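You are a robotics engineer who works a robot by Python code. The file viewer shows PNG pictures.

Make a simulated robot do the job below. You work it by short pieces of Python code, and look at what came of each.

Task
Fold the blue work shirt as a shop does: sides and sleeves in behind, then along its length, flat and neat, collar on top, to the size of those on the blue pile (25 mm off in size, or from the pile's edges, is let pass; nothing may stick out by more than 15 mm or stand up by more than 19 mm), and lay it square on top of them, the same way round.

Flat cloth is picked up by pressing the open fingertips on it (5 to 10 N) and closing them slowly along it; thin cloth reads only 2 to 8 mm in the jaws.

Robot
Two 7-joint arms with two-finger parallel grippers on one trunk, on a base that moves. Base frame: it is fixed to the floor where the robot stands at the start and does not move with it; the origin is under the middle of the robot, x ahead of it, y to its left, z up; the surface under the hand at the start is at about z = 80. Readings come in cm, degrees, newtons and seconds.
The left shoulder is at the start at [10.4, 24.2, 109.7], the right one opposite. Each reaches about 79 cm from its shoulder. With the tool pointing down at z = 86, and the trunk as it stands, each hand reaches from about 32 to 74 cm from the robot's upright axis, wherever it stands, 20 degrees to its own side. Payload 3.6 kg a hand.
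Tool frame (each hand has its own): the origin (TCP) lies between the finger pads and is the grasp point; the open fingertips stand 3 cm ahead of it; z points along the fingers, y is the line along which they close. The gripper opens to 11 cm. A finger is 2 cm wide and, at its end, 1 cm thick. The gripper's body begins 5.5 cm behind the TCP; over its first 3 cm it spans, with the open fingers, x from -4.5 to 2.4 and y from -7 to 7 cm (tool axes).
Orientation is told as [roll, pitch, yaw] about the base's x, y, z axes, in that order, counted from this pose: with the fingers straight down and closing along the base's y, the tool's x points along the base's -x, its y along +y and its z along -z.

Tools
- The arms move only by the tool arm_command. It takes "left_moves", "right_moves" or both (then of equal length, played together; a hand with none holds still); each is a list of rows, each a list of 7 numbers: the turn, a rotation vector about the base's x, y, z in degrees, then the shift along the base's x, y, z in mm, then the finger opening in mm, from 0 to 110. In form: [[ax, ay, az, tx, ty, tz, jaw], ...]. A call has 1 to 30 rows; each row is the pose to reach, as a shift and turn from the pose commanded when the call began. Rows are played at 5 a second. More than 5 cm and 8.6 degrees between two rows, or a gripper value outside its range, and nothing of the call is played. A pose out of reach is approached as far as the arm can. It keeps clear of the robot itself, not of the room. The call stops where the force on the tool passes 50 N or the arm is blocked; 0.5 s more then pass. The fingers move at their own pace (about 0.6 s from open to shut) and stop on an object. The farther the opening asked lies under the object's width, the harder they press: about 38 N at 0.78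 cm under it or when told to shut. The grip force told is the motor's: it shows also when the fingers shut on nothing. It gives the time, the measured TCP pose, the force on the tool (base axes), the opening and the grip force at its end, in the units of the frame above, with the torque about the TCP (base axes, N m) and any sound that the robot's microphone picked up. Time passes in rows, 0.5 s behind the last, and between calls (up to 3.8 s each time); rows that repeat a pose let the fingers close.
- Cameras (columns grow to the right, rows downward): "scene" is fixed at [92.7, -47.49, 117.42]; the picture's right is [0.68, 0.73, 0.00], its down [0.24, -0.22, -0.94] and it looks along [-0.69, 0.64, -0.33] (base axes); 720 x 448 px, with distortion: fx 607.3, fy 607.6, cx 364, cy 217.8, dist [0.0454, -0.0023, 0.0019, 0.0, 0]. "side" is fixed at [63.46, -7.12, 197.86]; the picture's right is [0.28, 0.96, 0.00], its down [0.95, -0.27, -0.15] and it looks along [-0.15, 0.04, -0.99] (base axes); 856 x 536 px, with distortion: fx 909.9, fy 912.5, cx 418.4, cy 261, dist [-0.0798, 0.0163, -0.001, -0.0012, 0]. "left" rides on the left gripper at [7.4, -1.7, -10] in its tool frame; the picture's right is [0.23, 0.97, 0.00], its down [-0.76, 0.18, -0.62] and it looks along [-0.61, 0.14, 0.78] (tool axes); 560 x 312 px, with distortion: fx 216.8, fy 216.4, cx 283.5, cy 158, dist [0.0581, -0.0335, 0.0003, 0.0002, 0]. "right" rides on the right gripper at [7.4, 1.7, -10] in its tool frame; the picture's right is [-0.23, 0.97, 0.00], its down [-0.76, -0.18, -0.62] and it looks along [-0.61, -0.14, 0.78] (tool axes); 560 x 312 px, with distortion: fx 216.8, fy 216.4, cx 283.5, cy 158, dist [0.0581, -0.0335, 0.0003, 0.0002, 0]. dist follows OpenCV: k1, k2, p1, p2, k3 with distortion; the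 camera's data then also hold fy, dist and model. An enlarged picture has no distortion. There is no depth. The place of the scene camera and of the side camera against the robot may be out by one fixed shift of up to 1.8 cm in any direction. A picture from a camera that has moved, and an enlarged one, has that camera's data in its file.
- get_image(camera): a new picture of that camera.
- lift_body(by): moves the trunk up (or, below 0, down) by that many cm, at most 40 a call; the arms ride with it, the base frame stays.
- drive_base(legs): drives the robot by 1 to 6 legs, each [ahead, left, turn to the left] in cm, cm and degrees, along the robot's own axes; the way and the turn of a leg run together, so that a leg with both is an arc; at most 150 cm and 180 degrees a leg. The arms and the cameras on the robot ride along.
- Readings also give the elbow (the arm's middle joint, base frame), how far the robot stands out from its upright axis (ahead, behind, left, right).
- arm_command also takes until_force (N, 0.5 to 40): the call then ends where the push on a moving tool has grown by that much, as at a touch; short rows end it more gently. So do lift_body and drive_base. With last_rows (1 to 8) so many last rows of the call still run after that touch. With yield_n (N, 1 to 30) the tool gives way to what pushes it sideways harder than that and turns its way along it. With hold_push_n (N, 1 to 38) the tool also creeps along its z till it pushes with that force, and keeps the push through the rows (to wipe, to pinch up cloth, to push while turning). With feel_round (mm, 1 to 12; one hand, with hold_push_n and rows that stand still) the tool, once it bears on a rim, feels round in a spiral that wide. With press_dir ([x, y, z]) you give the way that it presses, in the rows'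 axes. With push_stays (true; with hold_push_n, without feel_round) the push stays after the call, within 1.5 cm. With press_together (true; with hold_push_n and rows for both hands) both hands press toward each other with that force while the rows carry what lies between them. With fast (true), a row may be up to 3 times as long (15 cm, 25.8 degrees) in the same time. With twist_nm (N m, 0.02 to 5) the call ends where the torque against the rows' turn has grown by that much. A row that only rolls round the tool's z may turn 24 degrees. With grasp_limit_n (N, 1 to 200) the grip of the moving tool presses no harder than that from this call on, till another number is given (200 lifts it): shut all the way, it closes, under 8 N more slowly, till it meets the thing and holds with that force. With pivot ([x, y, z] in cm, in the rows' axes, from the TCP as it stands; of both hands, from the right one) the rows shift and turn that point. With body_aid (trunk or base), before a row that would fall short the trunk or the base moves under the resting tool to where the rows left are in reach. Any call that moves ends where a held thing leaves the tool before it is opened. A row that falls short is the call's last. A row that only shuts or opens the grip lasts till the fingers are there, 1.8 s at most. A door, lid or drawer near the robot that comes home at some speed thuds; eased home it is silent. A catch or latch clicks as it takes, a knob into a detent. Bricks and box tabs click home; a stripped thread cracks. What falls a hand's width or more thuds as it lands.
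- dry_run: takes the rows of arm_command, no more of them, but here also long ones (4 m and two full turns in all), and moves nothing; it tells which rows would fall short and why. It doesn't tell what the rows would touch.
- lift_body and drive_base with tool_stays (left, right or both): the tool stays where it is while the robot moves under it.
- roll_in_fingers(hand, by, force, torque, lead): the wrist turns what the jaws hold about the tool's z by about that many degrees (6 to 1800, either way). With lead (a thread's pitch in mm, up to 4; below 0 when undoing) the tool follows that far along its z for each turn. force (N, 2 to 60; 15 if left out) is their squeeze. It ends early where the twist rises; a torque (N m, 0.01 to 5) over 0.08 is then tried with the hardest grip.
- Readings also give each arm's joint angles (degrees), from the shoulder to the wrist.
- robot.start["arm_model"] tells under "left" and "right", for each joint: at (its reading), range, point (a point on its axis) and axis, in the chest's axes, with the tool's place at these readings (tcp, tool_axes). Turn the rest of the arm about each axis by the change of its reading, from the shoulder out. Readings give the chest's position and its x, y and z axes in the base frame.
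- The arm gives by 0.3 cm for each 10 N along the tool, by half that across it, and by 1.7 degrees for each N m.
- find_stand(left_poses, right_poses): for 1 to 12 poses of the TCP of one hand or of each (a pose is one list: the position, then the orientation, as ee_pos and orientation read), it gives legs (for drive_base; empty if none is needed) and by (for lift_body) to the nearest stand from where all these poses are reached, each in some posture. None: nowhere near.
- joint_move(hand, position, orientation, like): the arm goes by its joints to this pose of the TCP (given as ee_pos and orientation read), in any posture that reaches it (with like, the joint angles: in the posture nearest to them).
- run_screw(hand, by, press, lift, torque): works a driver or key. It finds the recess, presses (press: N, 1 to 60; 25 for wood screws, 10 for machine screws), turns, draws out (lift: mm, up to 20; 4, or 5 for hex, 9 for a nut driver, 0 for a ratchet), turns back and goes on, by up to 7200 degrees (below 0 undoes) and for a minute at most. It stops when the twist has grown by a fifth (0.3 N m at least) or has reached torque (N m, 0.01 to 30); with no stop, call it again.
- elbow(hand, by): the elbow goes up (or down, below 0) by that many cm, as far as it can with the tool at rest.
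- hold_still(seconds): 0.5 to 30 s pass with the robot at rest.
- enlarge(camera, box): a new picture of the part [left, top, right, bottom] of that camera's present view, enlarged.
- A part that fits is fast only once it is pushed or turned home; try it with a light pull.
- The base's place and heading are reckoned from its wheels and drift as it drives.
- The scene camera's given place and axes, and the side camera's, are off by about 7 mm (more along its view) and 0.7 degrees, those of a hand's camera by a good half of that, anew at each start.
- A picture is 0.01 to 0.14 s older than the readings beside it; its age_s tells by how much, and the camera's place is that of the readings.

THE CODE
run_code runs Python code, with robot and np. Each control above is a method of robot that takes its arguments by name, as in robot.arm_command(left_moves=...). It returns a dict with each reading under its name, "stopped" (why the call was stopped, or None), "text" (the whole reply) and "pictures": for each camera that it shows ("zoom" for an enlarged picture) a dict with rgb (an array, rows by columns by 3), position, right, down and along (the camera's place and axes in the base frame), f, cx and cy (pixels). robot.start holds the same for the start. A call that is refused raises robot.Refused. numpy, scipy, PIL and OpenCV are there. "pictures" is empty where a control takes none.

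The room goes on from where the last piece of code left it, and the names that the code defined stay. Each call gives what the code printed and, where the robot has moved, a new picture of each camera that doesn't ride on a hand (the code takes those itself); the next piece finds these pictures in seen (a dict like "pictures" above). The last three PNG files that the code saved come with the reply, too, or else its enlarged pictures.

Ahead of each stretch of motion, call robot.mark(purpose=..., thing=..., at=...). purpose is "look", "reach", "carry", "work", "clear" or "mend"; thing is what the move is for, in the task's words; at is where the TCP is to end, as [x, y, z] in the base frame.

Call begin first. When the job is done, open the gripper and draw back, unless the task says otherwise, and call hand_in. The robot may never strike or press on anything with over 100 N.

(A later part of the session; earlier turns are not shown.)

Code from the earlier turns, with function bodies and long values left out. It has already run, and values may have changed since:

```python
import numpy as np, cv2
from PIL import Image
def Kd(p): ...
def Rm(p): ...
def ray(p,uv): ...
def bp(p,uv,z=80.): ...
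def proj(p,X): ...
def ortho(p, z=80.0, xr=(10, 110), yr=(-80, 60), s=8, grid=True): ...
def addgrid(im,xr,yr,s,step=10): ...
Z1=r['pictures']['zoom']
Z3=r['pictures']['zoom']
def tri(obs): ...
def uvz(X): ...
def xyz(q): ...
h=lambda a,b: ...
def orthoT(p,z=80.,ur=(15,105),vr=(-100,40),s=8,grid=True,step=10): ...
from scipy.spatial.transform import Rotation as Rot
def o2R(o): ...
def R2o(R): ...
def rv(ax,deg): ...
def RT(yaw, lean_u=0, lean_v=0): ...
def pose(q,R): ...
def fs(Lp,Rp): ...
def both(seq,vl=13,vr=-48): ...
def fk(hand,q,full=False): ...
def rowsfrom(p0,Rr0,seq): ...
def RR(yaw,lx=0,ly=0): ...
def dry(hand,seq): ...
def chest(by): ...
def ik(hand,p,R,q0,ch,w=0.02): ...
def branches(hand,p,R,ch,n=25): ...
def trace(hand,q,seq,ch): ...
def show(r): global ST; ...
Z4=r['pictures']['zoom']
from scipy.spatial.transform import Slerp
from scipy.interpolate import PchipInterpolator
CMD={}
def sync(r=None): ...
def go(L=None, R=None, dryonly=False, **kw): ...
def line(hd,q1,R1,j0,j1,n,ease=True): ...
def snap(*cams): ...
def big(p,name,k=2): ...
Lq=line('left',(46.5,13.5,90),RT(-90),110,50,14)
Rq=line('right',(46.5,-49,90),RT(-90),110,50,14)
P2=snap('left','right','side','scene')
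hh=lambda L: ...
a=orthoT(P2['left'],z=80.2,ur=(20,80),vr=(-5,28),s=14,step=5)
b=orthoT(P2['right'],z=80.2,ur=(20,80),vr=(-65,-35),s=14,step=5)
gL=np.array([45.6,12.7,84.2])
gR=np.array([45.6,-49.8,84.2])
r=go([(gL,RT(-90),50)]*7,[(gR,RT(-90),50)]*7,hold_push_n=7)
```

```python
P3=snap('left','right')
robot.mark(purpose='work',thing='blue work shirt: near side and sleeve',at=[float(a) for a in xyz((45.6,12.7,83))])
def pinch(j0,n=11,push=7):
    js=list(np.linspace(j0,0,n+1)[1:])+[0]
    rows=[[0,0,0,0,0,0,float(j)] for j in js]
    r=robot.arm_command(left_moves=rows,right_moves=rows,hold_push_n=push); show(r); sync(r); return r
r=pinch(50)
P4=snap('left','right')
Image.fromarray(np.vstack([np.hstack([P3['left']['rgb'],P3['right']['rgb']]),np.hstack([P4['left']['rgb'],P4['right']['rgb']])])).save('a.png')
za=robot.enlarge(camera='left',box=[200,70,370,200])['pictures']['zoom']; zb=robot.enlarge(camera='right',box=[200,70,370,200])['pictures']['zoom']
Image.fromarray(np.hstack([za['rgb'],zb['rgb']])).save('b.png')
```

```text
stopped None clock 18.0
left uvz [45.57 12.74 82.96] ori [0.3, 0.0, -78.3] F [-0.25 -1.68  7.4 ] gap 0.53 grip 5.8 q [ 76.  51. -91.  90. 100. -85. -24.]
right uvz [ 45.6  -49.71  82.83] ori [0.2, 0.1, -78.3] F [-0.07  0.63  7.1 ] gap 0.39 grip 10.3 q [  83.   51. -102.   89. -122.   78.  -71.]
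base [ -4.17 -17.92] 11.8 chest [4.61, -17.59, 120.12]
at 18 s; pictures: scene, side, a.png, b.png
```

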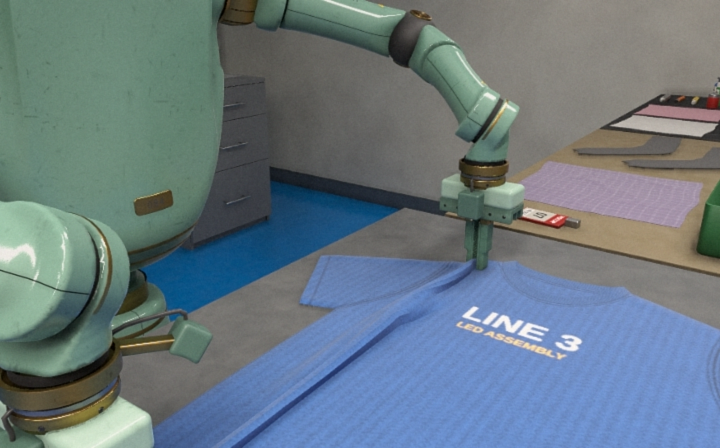

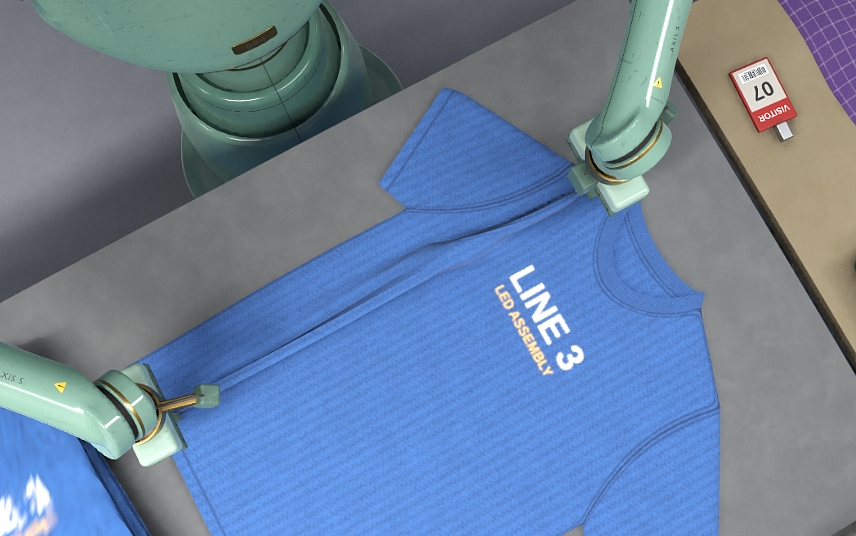

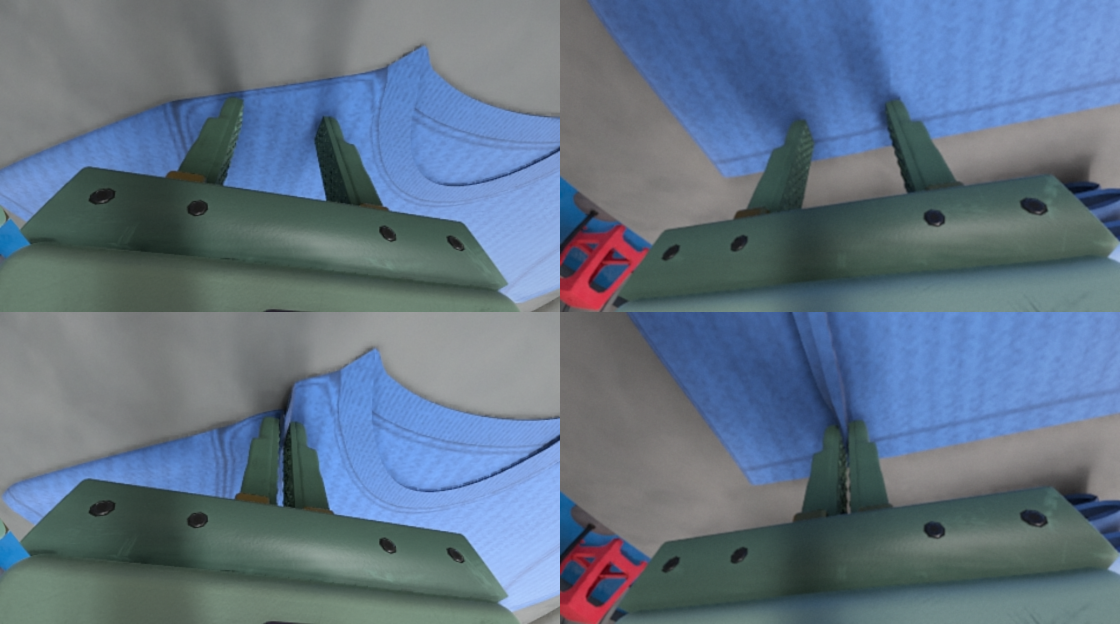

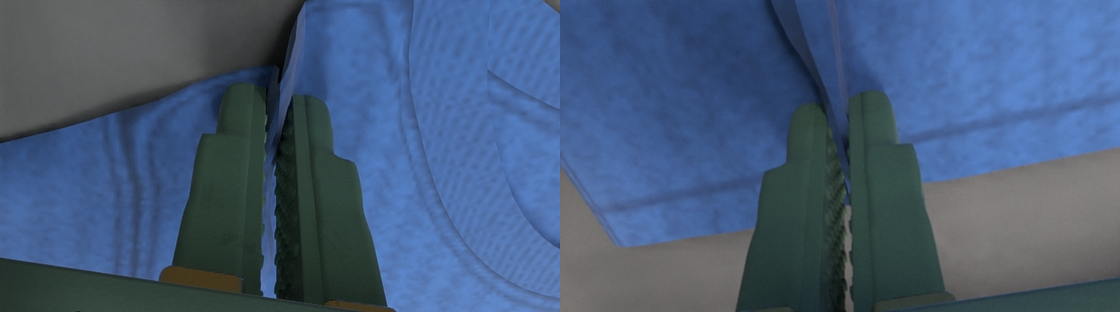

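```python
def tcp(tip,R): return np.array(tip,float)-3*uvz(R[:,2])
def tipof(hd): return uvz(CMD[hd][0]+3*CMD[hd][1][:,2])
def pair(u,z,lean,vl,vr,n,j0=0,j1=0,ease=True,ul=0,ur=0):
    R=RT(-90,lean)
    return line('left',tcp((u+ul,vl,z),R),R,j0,j1,n,ease),line('right',tcp((u+ur,vr,z),R),R,j0,j1,n,ease)
robot.mark(purpose='work',thing='blue work shirt: near side and sleeve',at=[float(a) for a in xyz((57,13,107))])
r=go(*pair(50,89,-7,13.0,-50.0,7))
def handpics(name='a.png'):
    Q=snap('left','right'); im=np.hstack([Q['left']['rgb'],Q['right']['rgb']])
    Image.fromarray(im).resize((1680,468),Image.LANCZOS).save(name); return Q
Q=handpics()
```

```text
stopped None clock 19.8
left uvz [49.62 13.04 91.69] ori [6.5, -0.2, -78.3] F [-0.13 -1.1  -0.4 ] gap 0.53 grip 4.5 q [ 84.  53. -87.  92. 105. -92. -22.]
right uvz [ 49.59 -50.01  91.71] ori [6.7, -0.3, -78.3] F [-0.15  0.75  0.7 ] gap 0.39 grip 10.3 q [  93.   53. -100.   92. -123.   85.  -74.]
base [ -4.17 -17.92] 11.8 chest [4.7, -17.56, 120.13]
at 20 s; pictures: scene, side, a.png
```

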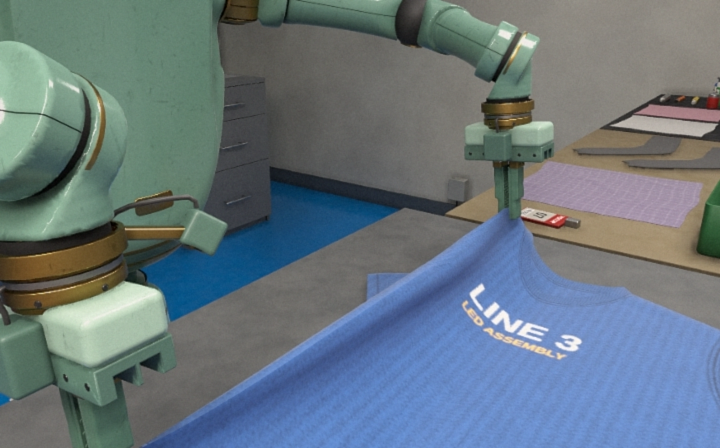

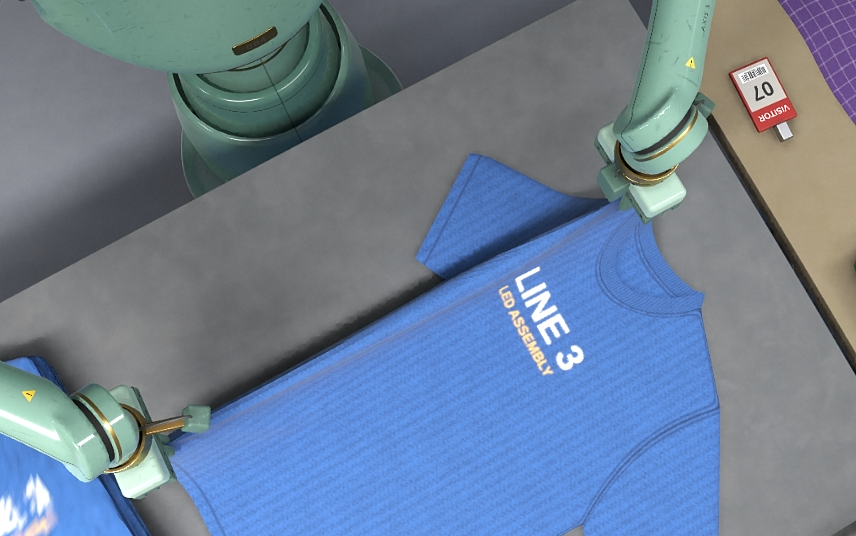

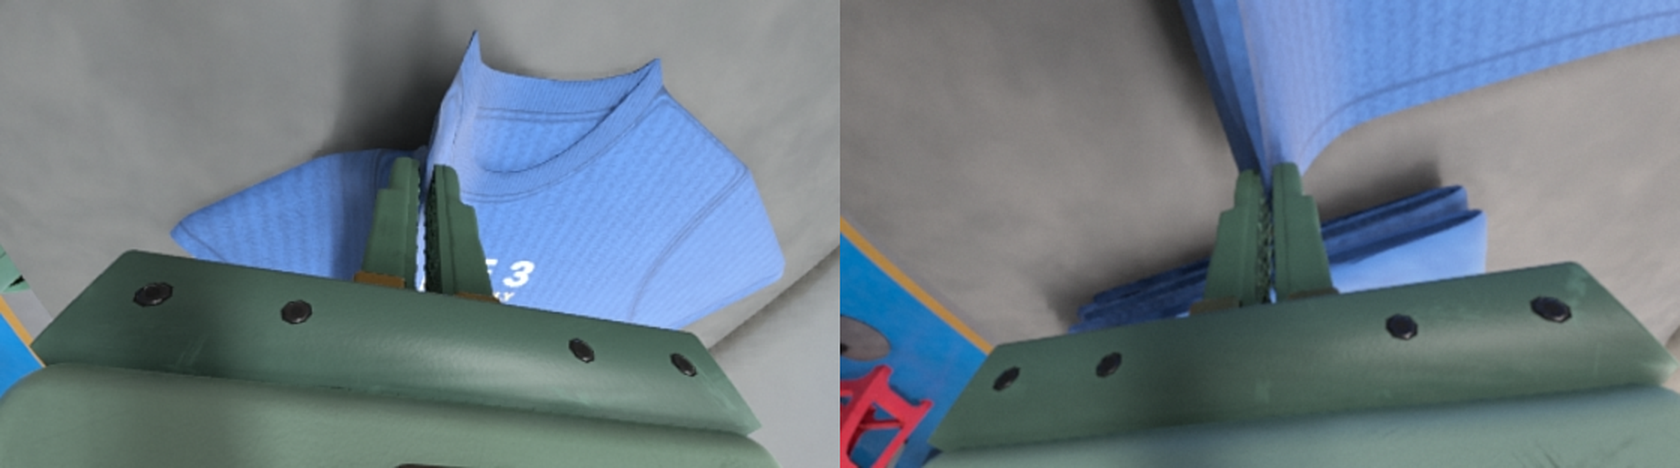

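```python
r=go(*pair(58.5,104,-20,13.15,-50.15,11))
Q=handpics()
```

```text
stopped None clock 25.3
left uvz [ 57.41  13.11 106.55] ori [19.4, -0.1, -78.1] F [-0.45 -1.64 -0.9 ] gap 0.5 grip 4.6 q [  97.   48.  -80.   83.  108. -100.  -24.]
right uvz [ 57.45 -50.14 106.51] ori [19.5, -0.2, -78.2] F [-0.02  0.41  1.1 ] gap 0.39 grip 10.5 q [ 107.   48.  -95.   83. -122.   91.  -82.]
base [ -4.17 -17.92] 11.8 chest [4.73, -17.56, 120.13]
at 26 s; pictures: scene, side, a.png
```

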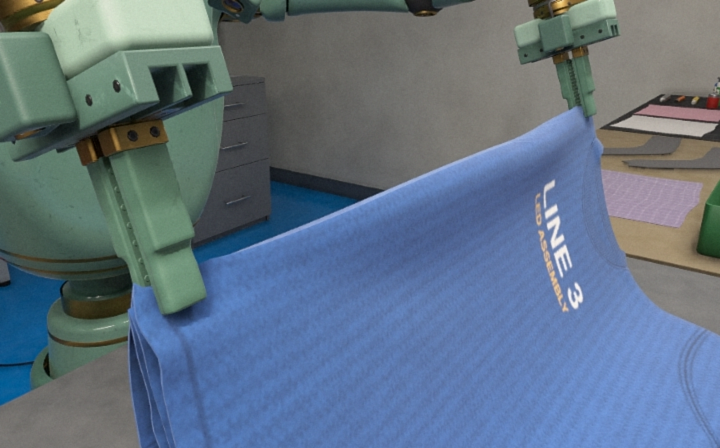

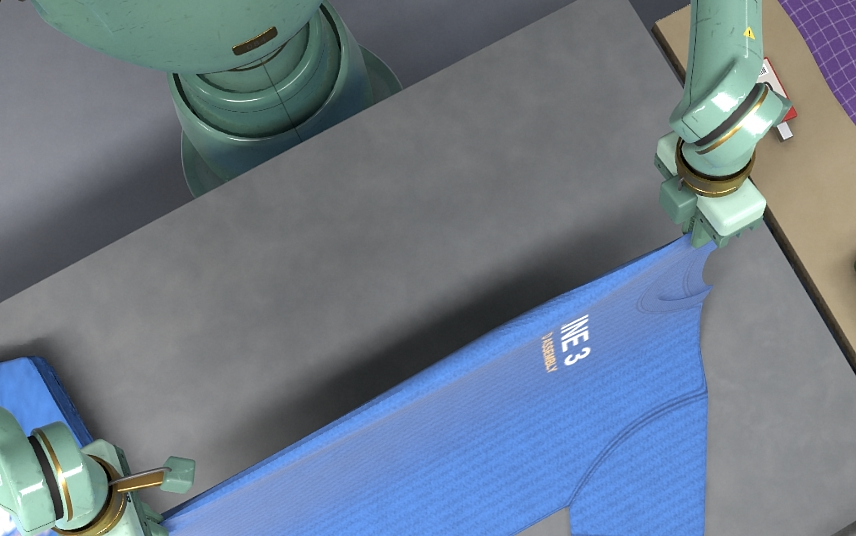

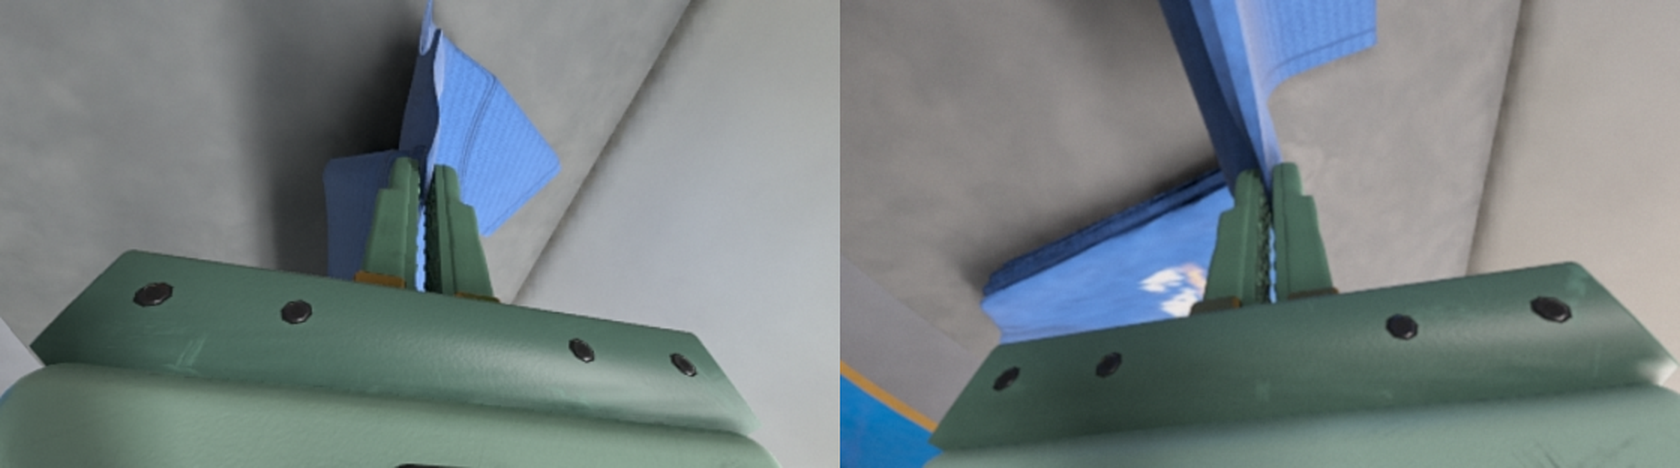

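```python
za=robot.enlarge(camera='left',box=[170,20,400,200])['pictures']['zoom']; big(za,'a.png')
p=Q['left']
print(uvz(p['position']))
for z in [80,82,85]: print(z,uvz(bp(p,[(327/1.5,160/1.5),(560/1.5,165/1.5)],z)).ravel())
big(Q['left'],'b.png')
```

```text
[ 52.43  20.53 115.49]
80 [57.29  1.78 80.   91.94  3.1  80.  ]
82 [57.02  2.84 82.   89.71  4.08 82.  ]
85 [56.61  4.42 85.   86.37  5.55 85.  ]
at 26 s; pictures: a.png, b.png
```

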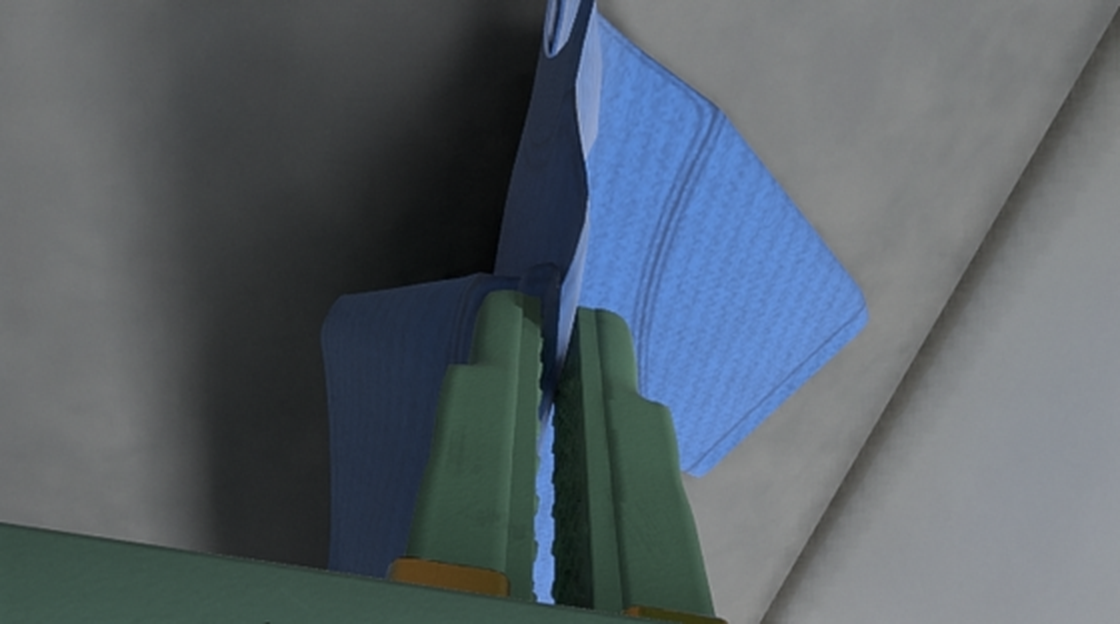

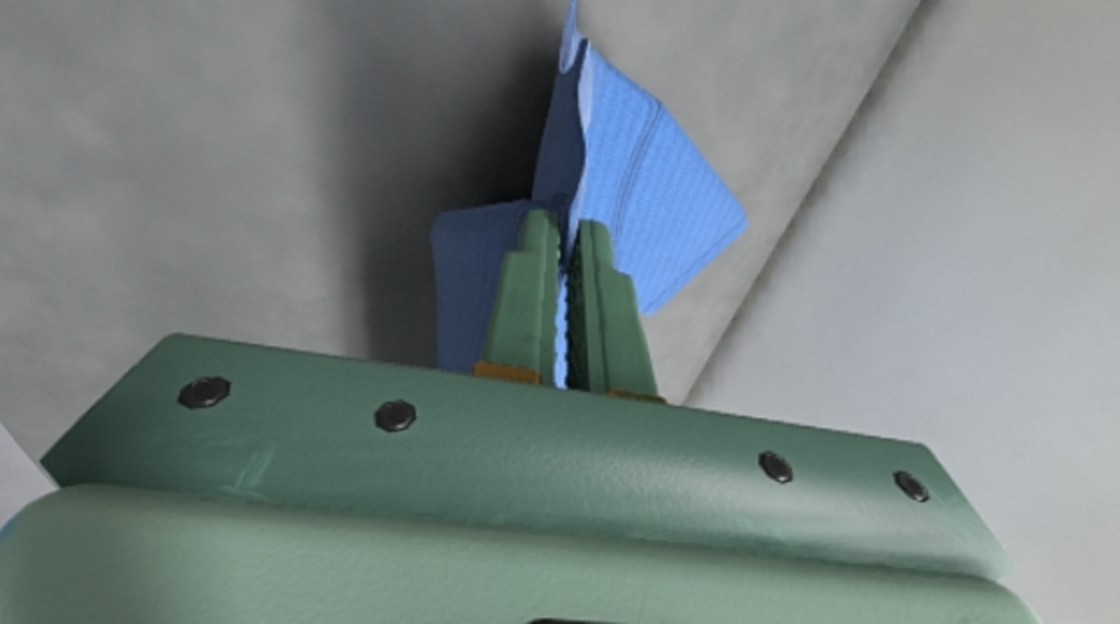

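```python
def curve(keys,n,vl,vr,yaw=-90):
    # keys: (t,u,z,lean,jaw); fingertip path
    k=np.array(keys,float); f=PchipInterpolator(k[:,0],k[:,1:],axis=0); Ls=[];Rs=[]
    for i in range(1,n+1):
        u,z,l,j=f(k[0,0]+(k[-1,0]-k[0,0])*i/n); R=RT(yaw,l); j=float(np.clip(j,0,110))
        Ls.append((tcp((u,vl,z),R),R,j)); Rs.append((tcp((u,vr,z),R),R,j))
    return Ls,Rs
Lq,Rq=curve([(0,58.5,104,-20,0),(3,55,102,-22,0),(9,46,93,-28,0),(15,37.5,84,-34,0),(18,35,81.7,-35,0),(20,34,81.3,-35,0)],20,13.15,-50.15)
go(Lq,Rq,dryonly=True)
robot.mark(purpose='work',thing='blue work shirt: near side and sleeve',at=[float(a) for a in xyz(Lq[-1][0])])
r=go(Lq,Rq)
Q=handpics()
```

```text
right hand would fall short: row 13, 14, 15, 16, 17, 18, 19, 20 (row 13: joint 5 at its end (1 is at the shoulder); short by 1.0 cm and 1.0 degrees; another posture of the arm reaches the last pose; with body_aid the robot looks for a place from which the rows are in reach)
stopped None clock 29.5
left uvz [38.35 13.19 88.81] ori [32.0, 0.0, -78.3] F [-0.45 -1.64 -0.3 ] gap 0.5 grip 4.5 q [ 67.  75. -90. 131.  52. -71.   2.]
right uvz [ 38.95 -50.23  89.55] ori [31.4, 0.0, -78.0] F [-0.08  0.12  2.6 ] gap 0.39 grip 10.4 q [  86.   75. -108.  130. -163.   67.  -34.]
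base [ -4.18 -17.91] 11.8 chest [4.73, -17.57, 120.05]
at 30 s; pictures: scene, side, a.png
```

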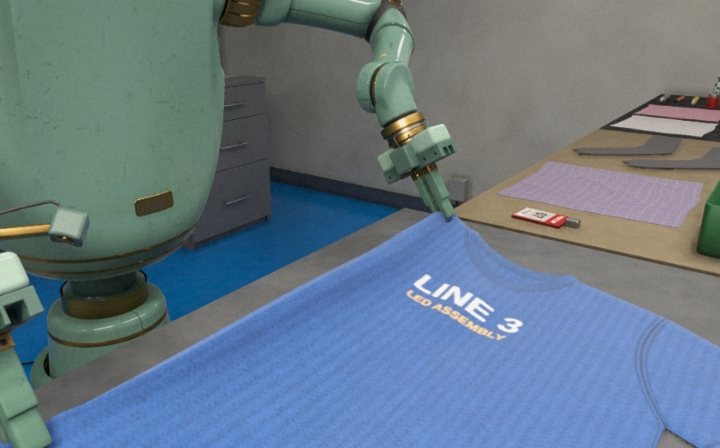

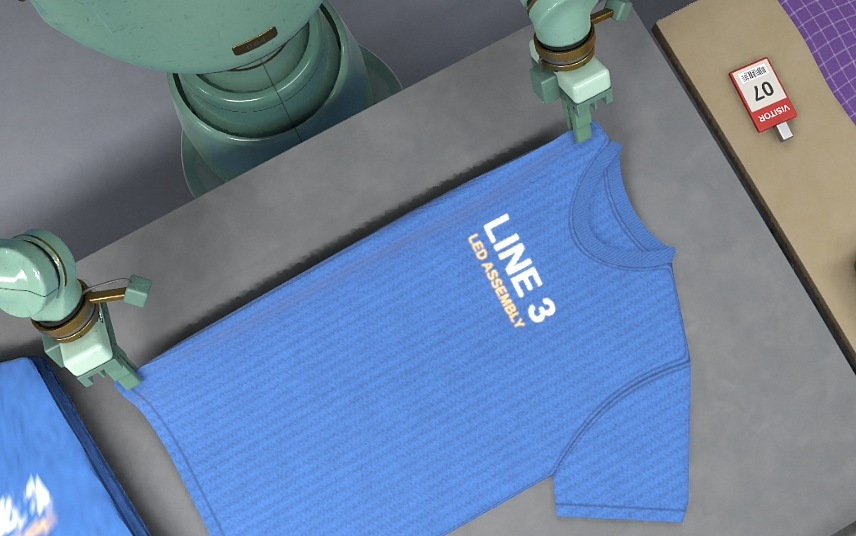

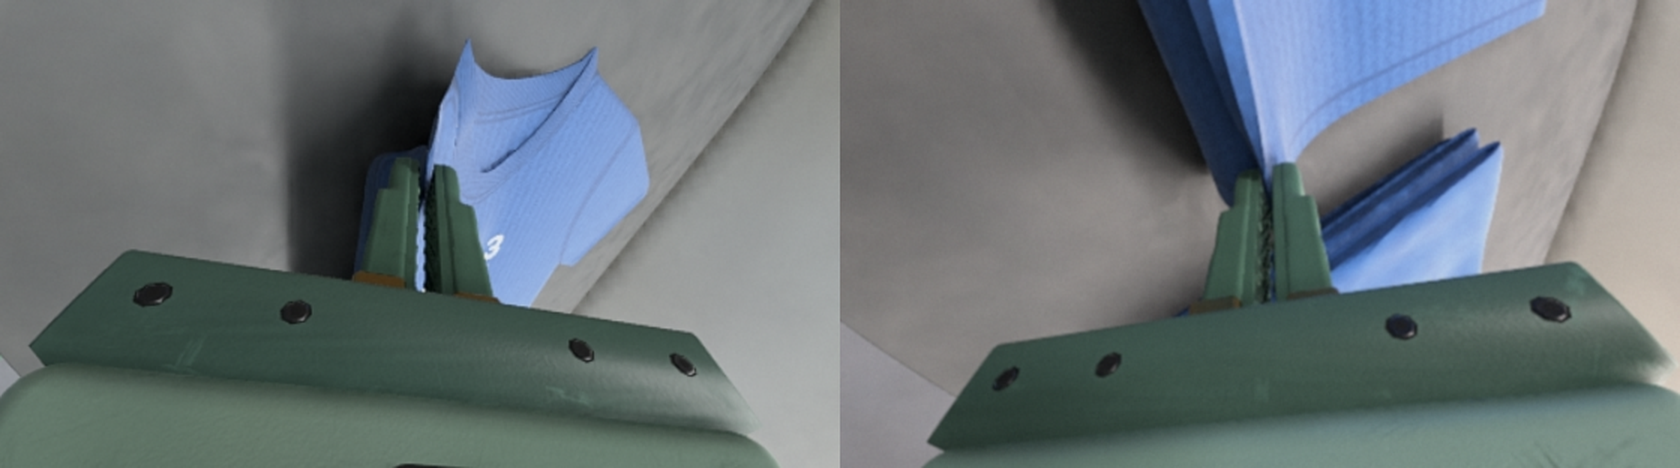

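```python
print(ST['text'][:600]); sync()
print(tipof('left'),tipof('right'))
def ok(L=None,R=None):
    a={}
    for hd,seq in [('left',L),('right',R)]:
        if seq is not None: a[hd+'_moves']=rowsfrom(CMD[hd][0],CMD[hd][1],[(xyz(q),Rm_,j) for q,Rm_,j in seq])
    return robot.dry_run(**a)['text']
for lu,lv in [(-30,0),(-25,0),(-20,0),(-32,-10),(-32,10),(-32,-20),(-32,20)]:
    R=RT(-90,lu,lv)
    s=line('right',tcp((34,-50.15,81.3),R),R,0,0,7,False)
    s+=[(tcp((32,-50.15,82),R),R,20),(tcp((30,-50.15,84),R),R,20)]
    print(lu,lv,ok(R=s)[:110])
R=RT(-90,-33); s=line('left',tcp((34,13.15,81.3),R),R,0,0,7,False)+[(tcp((32,13.15,82),R),R,20),(tcp((30,13.15,84),R),R,20)]
print(ok(L=s))
```

```text
clock: 29.5
left_ee_pos: [34.84, 20.75, 88.81]
left_orientation: [32.0, 0.0, -78.3]
left_contact_force: [-0.1, -1.7, -0.3]
left_wrist_torque: [0.02, -0.05, 0.01]
left_finger_gap: 0.5
left_grip_force: 4.5
left_joint angles: [67.1, 75.3, -89.8, 131.3, 51.7, -70.9, 2.3]
left_elbow: [4.79, 37.22, 114.3]
right_ee_pos: [48.4, -41.2, 89.55]
right_orientation: [31.4, 0.0, -78.0]
right_contact_force: [-0.1, 0.1, 2.6]
right_wrist_torque: [0.12, 0.26, 0.11]
right_finger_gap: 0.39
right_grip_force: 10.4
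right_joint angles: [86.1, 75.3, -108.3, 130.2, -163.0, 66.9, -34.3]
right_elbow: [27.5, -67.6, 116.8]

[39.94 13.18 86.27] [ 40.51 -50.22  86.99]
-30 0 right hand would fall short: row 1, 2, 3, 4, 5, 6, 7, 8, 9 (row 1: joint 5 at its end (1 is at the shoulder); 
-25 0 right hand would fall short: row 3, 4, 5, 6, 7, 8, 9 (row 3: joint 5 at its end (1 is at the shoulder); short 
-20 0 every row is in reach
-32 -10 right hand would fall short: row 3, 4, 5 (row 3: joint 5 at its end (1 is at the shoulder); short by 1.4 cm an
-32 10 right hand would fall short: row 1, 2, 3, 4, 5, 6, 7, 8, 9 (row 1: joint 5 at its end (1 is at the shoulder); 
-32 -20 every row is in reach
-32 20 right hand would fall short: row 1, 2, 3, 4, 5, 6, 7, 8, 9 (row 1: joint 5 at its end (1 is at the shoulder); 
every row is in reach
at 30 s; pictures: scene, side
```

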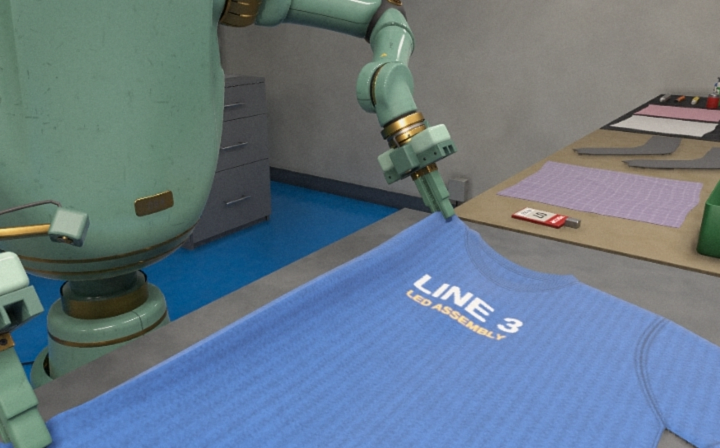

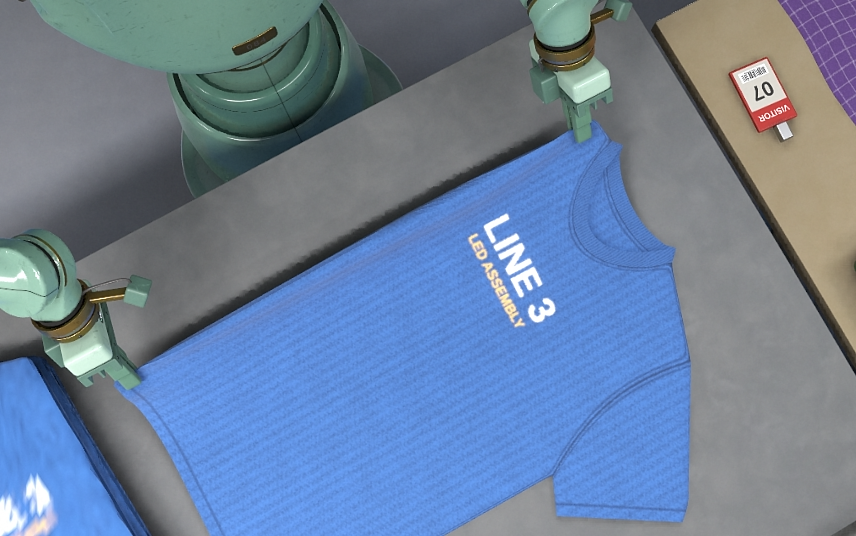

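```python
def safe(L=None,R=None,**kw):
    t=ok(L,R)
    if 'every row is in reach' not in t or 'fall short' in t:
        print('NOT RUN:',t); return None
    return go(L,R,**kw)
Rr=RT(-90,-24,-5); Rl=RT(-90,-33)
r=safe(line('left',tcp((33.8,13.15,81.3),Rl),Rl,0,0,7),line('right',tcp((33.8,-50.15,81.2),Rr),Rr,0,0,7))
Q=handpics()
```

```text
stopped None clock 31.5
left uvz [32.15 13.16 83.81] ori [33.2, 0.3, -78.1] F [ 0.42 -1.42  0.3 ] gap 0.5 grip 4.3 q [ 55.  78. -95. 135.  30. -68.  14.]
right uvz [ 32.49 -50.4   83.93] ori [24.6, 4.5, -76.2] F [0.53 0.09 2.4 ] gap 0.39 grip 10.4 q [  77.   80. -112.  131. -164.   57.  -31.]
base [ -4.17 -17.92] 11.8 chest [4.74, -17.56, 120.05]
at 32 s; pictures: scene, side, a.png
```

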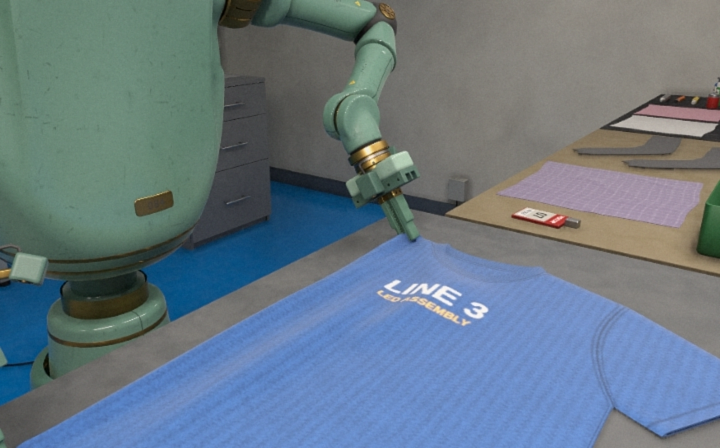

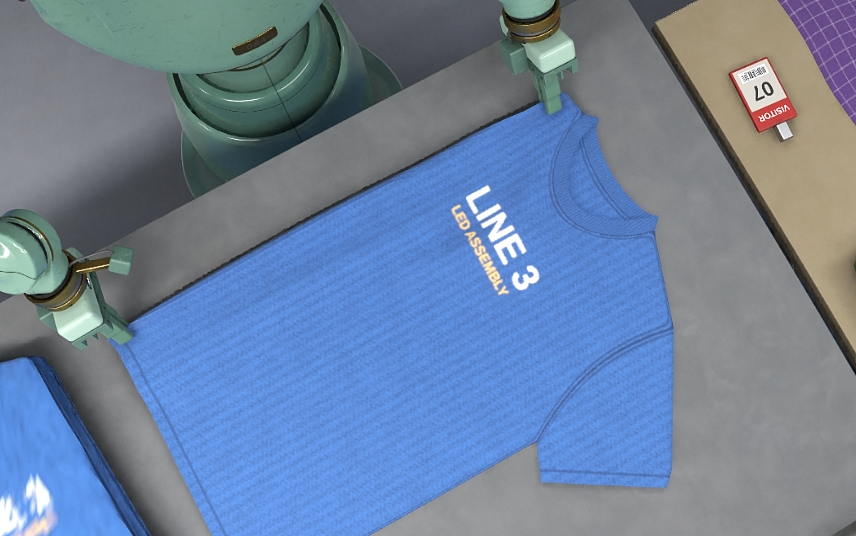

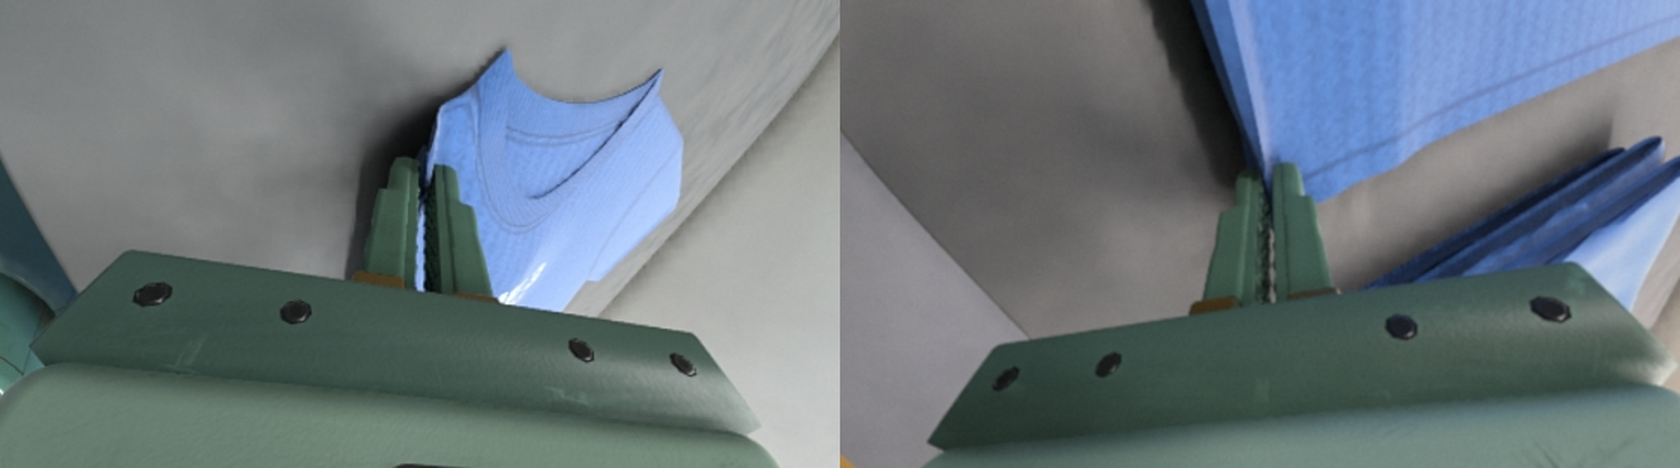

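```python
def rel_path(hd,keys,n):
    # keys: (t, tip u,v,z, lean_u, lean_v, jaw), yaw -90
    k=np.array(keys,float); f=PchipInterpolator(k[:,0],k[:,1:],axis=0); out=[]
    for i in range(1,n+1):
        u,v,z,lu,lv,j=f(k[0,0]+(k[-1,0]-k[0,0])*i/n); R=RT(-90,lu,lv)
        out.append((tcp((u,v,z),R),R,float(np.clip(j,0,110))))
    return out
Lq=rel_path('left',[(0,33.8,13.15,81.3,-33,0,4),(2,33.6,13.15,81.5,-33,0,16),(4,32.2,13.15,82.0,-30,0,22),(7,29.5,13.15,84.5,-18,0,26),(11,30,13.15,90,0,0,40)],11)
Rq=rel_path('right',[(0,33.8,-50.15,81.2,-24,-5,4),(2,33.6,-50.15,81.4,-23,-5,16),(4,32.2,-50.15,82.0,-20,-5,22),(7,29.5,-50.15,84.5,-12,-4,26),(11,30,-50.15,90,0,0,40)],11)
robot.mark(purpose='clear',thing='blue work shirt',at=[float(a) for a in xyz(Lq[-1][0])])
r=safe(Lq,Rq)
Q=handpics()
sd=snap('side')['side']; Image.fromarray(orthoT(sd,ur=(20,95),vr=(-65,30),s=12,step=5)).save('b.png')
```

```text
stopped None clock 34.9
left uvz [30.03 13.16 93.05] ori [0.2, 0.0, -78.2] F [-0.18 -0.37 -0.2 ] gap 4.0 grip 0.1 q [ 81.  77. -89. 134. 106. -98.  -2.]
right uvz [ 29.94 -50.13  93.07] ori [0.0, -0.2, -78.2] F [-0.12 -0.08  0.1 ] gap 4.0 grip 0.1 q [  96.   77. -106.  134. -130.   93.  -60.]
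base [ -4.18 -17.91] 11.8 chest [4.73, -17.54, 120.09]
at 35 s; pictures: scene, side, a.png, b.png
```

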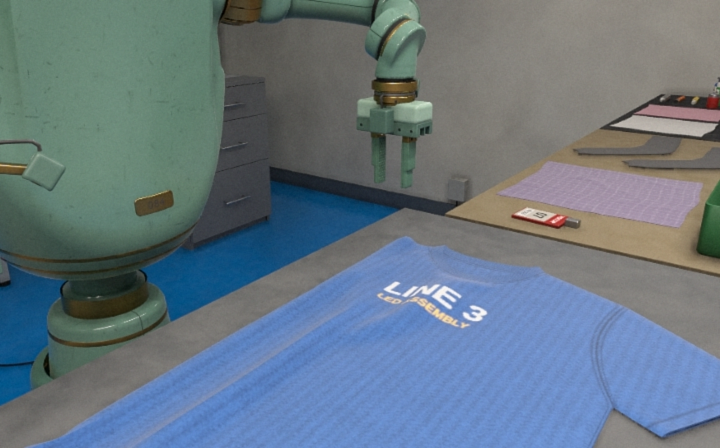

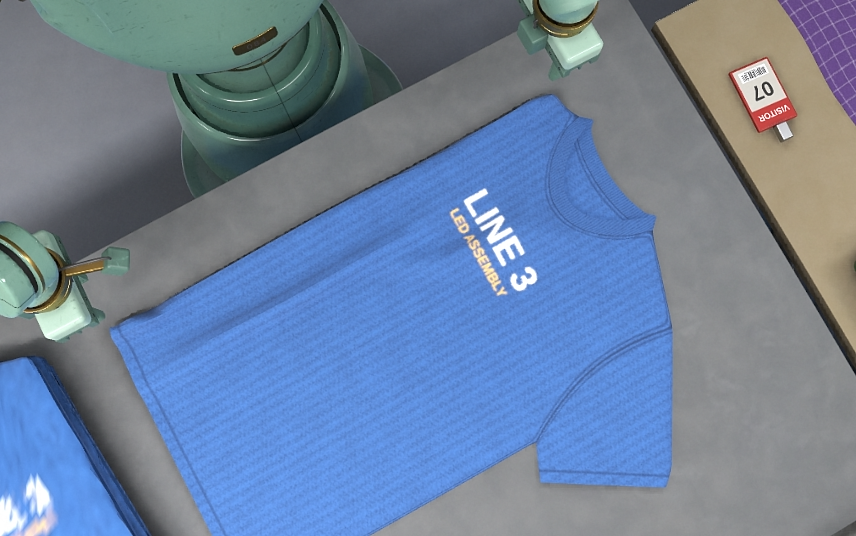

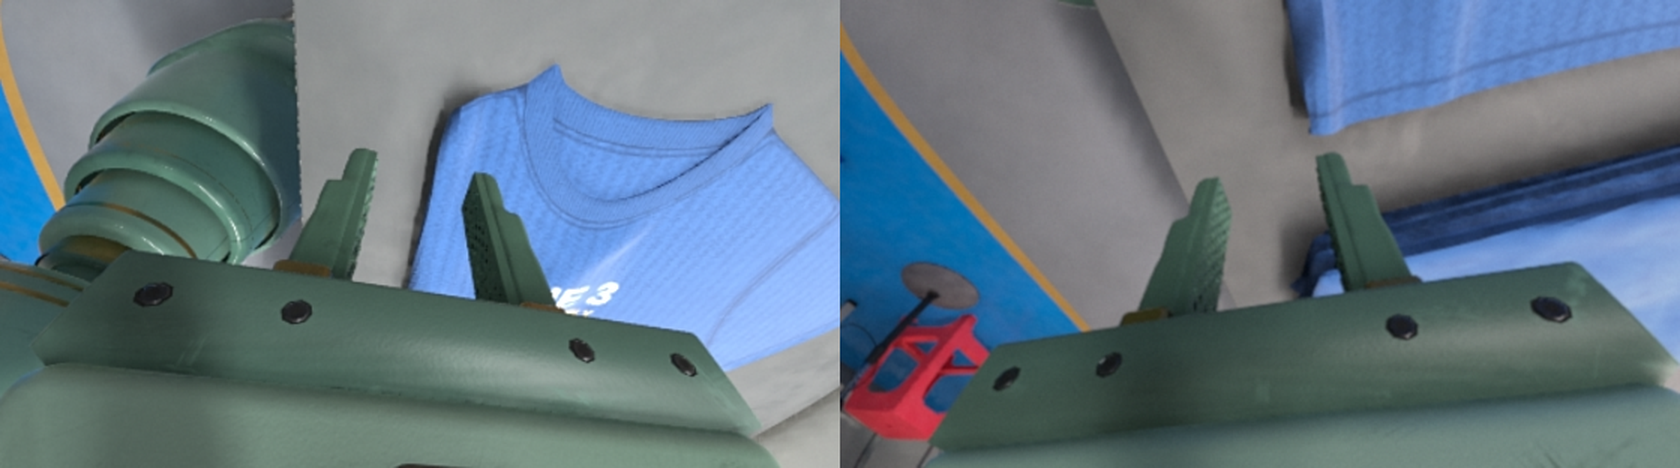

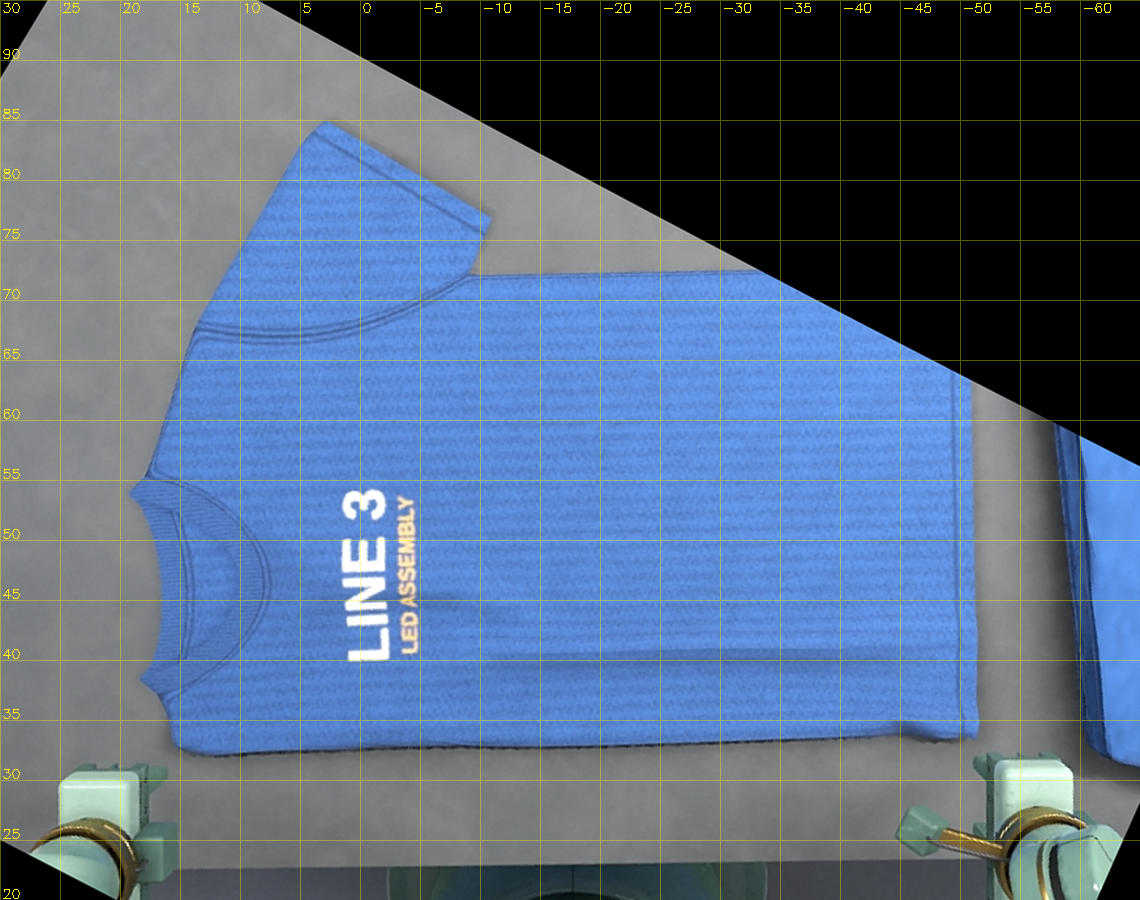

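```python
za=robot.enlarge(camera='scene',box=[300,220,600,400])['pictures']['zoom']; big(za,'a.png',1.6)
zb=robot.enlarge(camera='scene',box=[0,280,360,448])['pictures']['zoom']; big(zb,'b.png',1.6)
def shade(p,**k):
    im=orthoT(p,grid=False,**k).astype(np.float32); g=cv2.GaussianBlur(im[...,2],(0,0),5)
    m=np.median(g[g>150]); o=np.clip((g-m)*6+128,0,255).astype(np.uint8)
    return addgrid(np.dstack([o]*3),k['ur'],k['vr'],k['s'],5)
sc=snap('scene')['scene']
Image.fromarray(np.vstack([shade(sd,ur=(25,70),vr=(-60,25),s=12),shade(sc,ur=(25,70),vr=(-60,25),s=12)])).save('c.png')
```

```text
at 35 s; pictures: a.png, b.png, c.png
```

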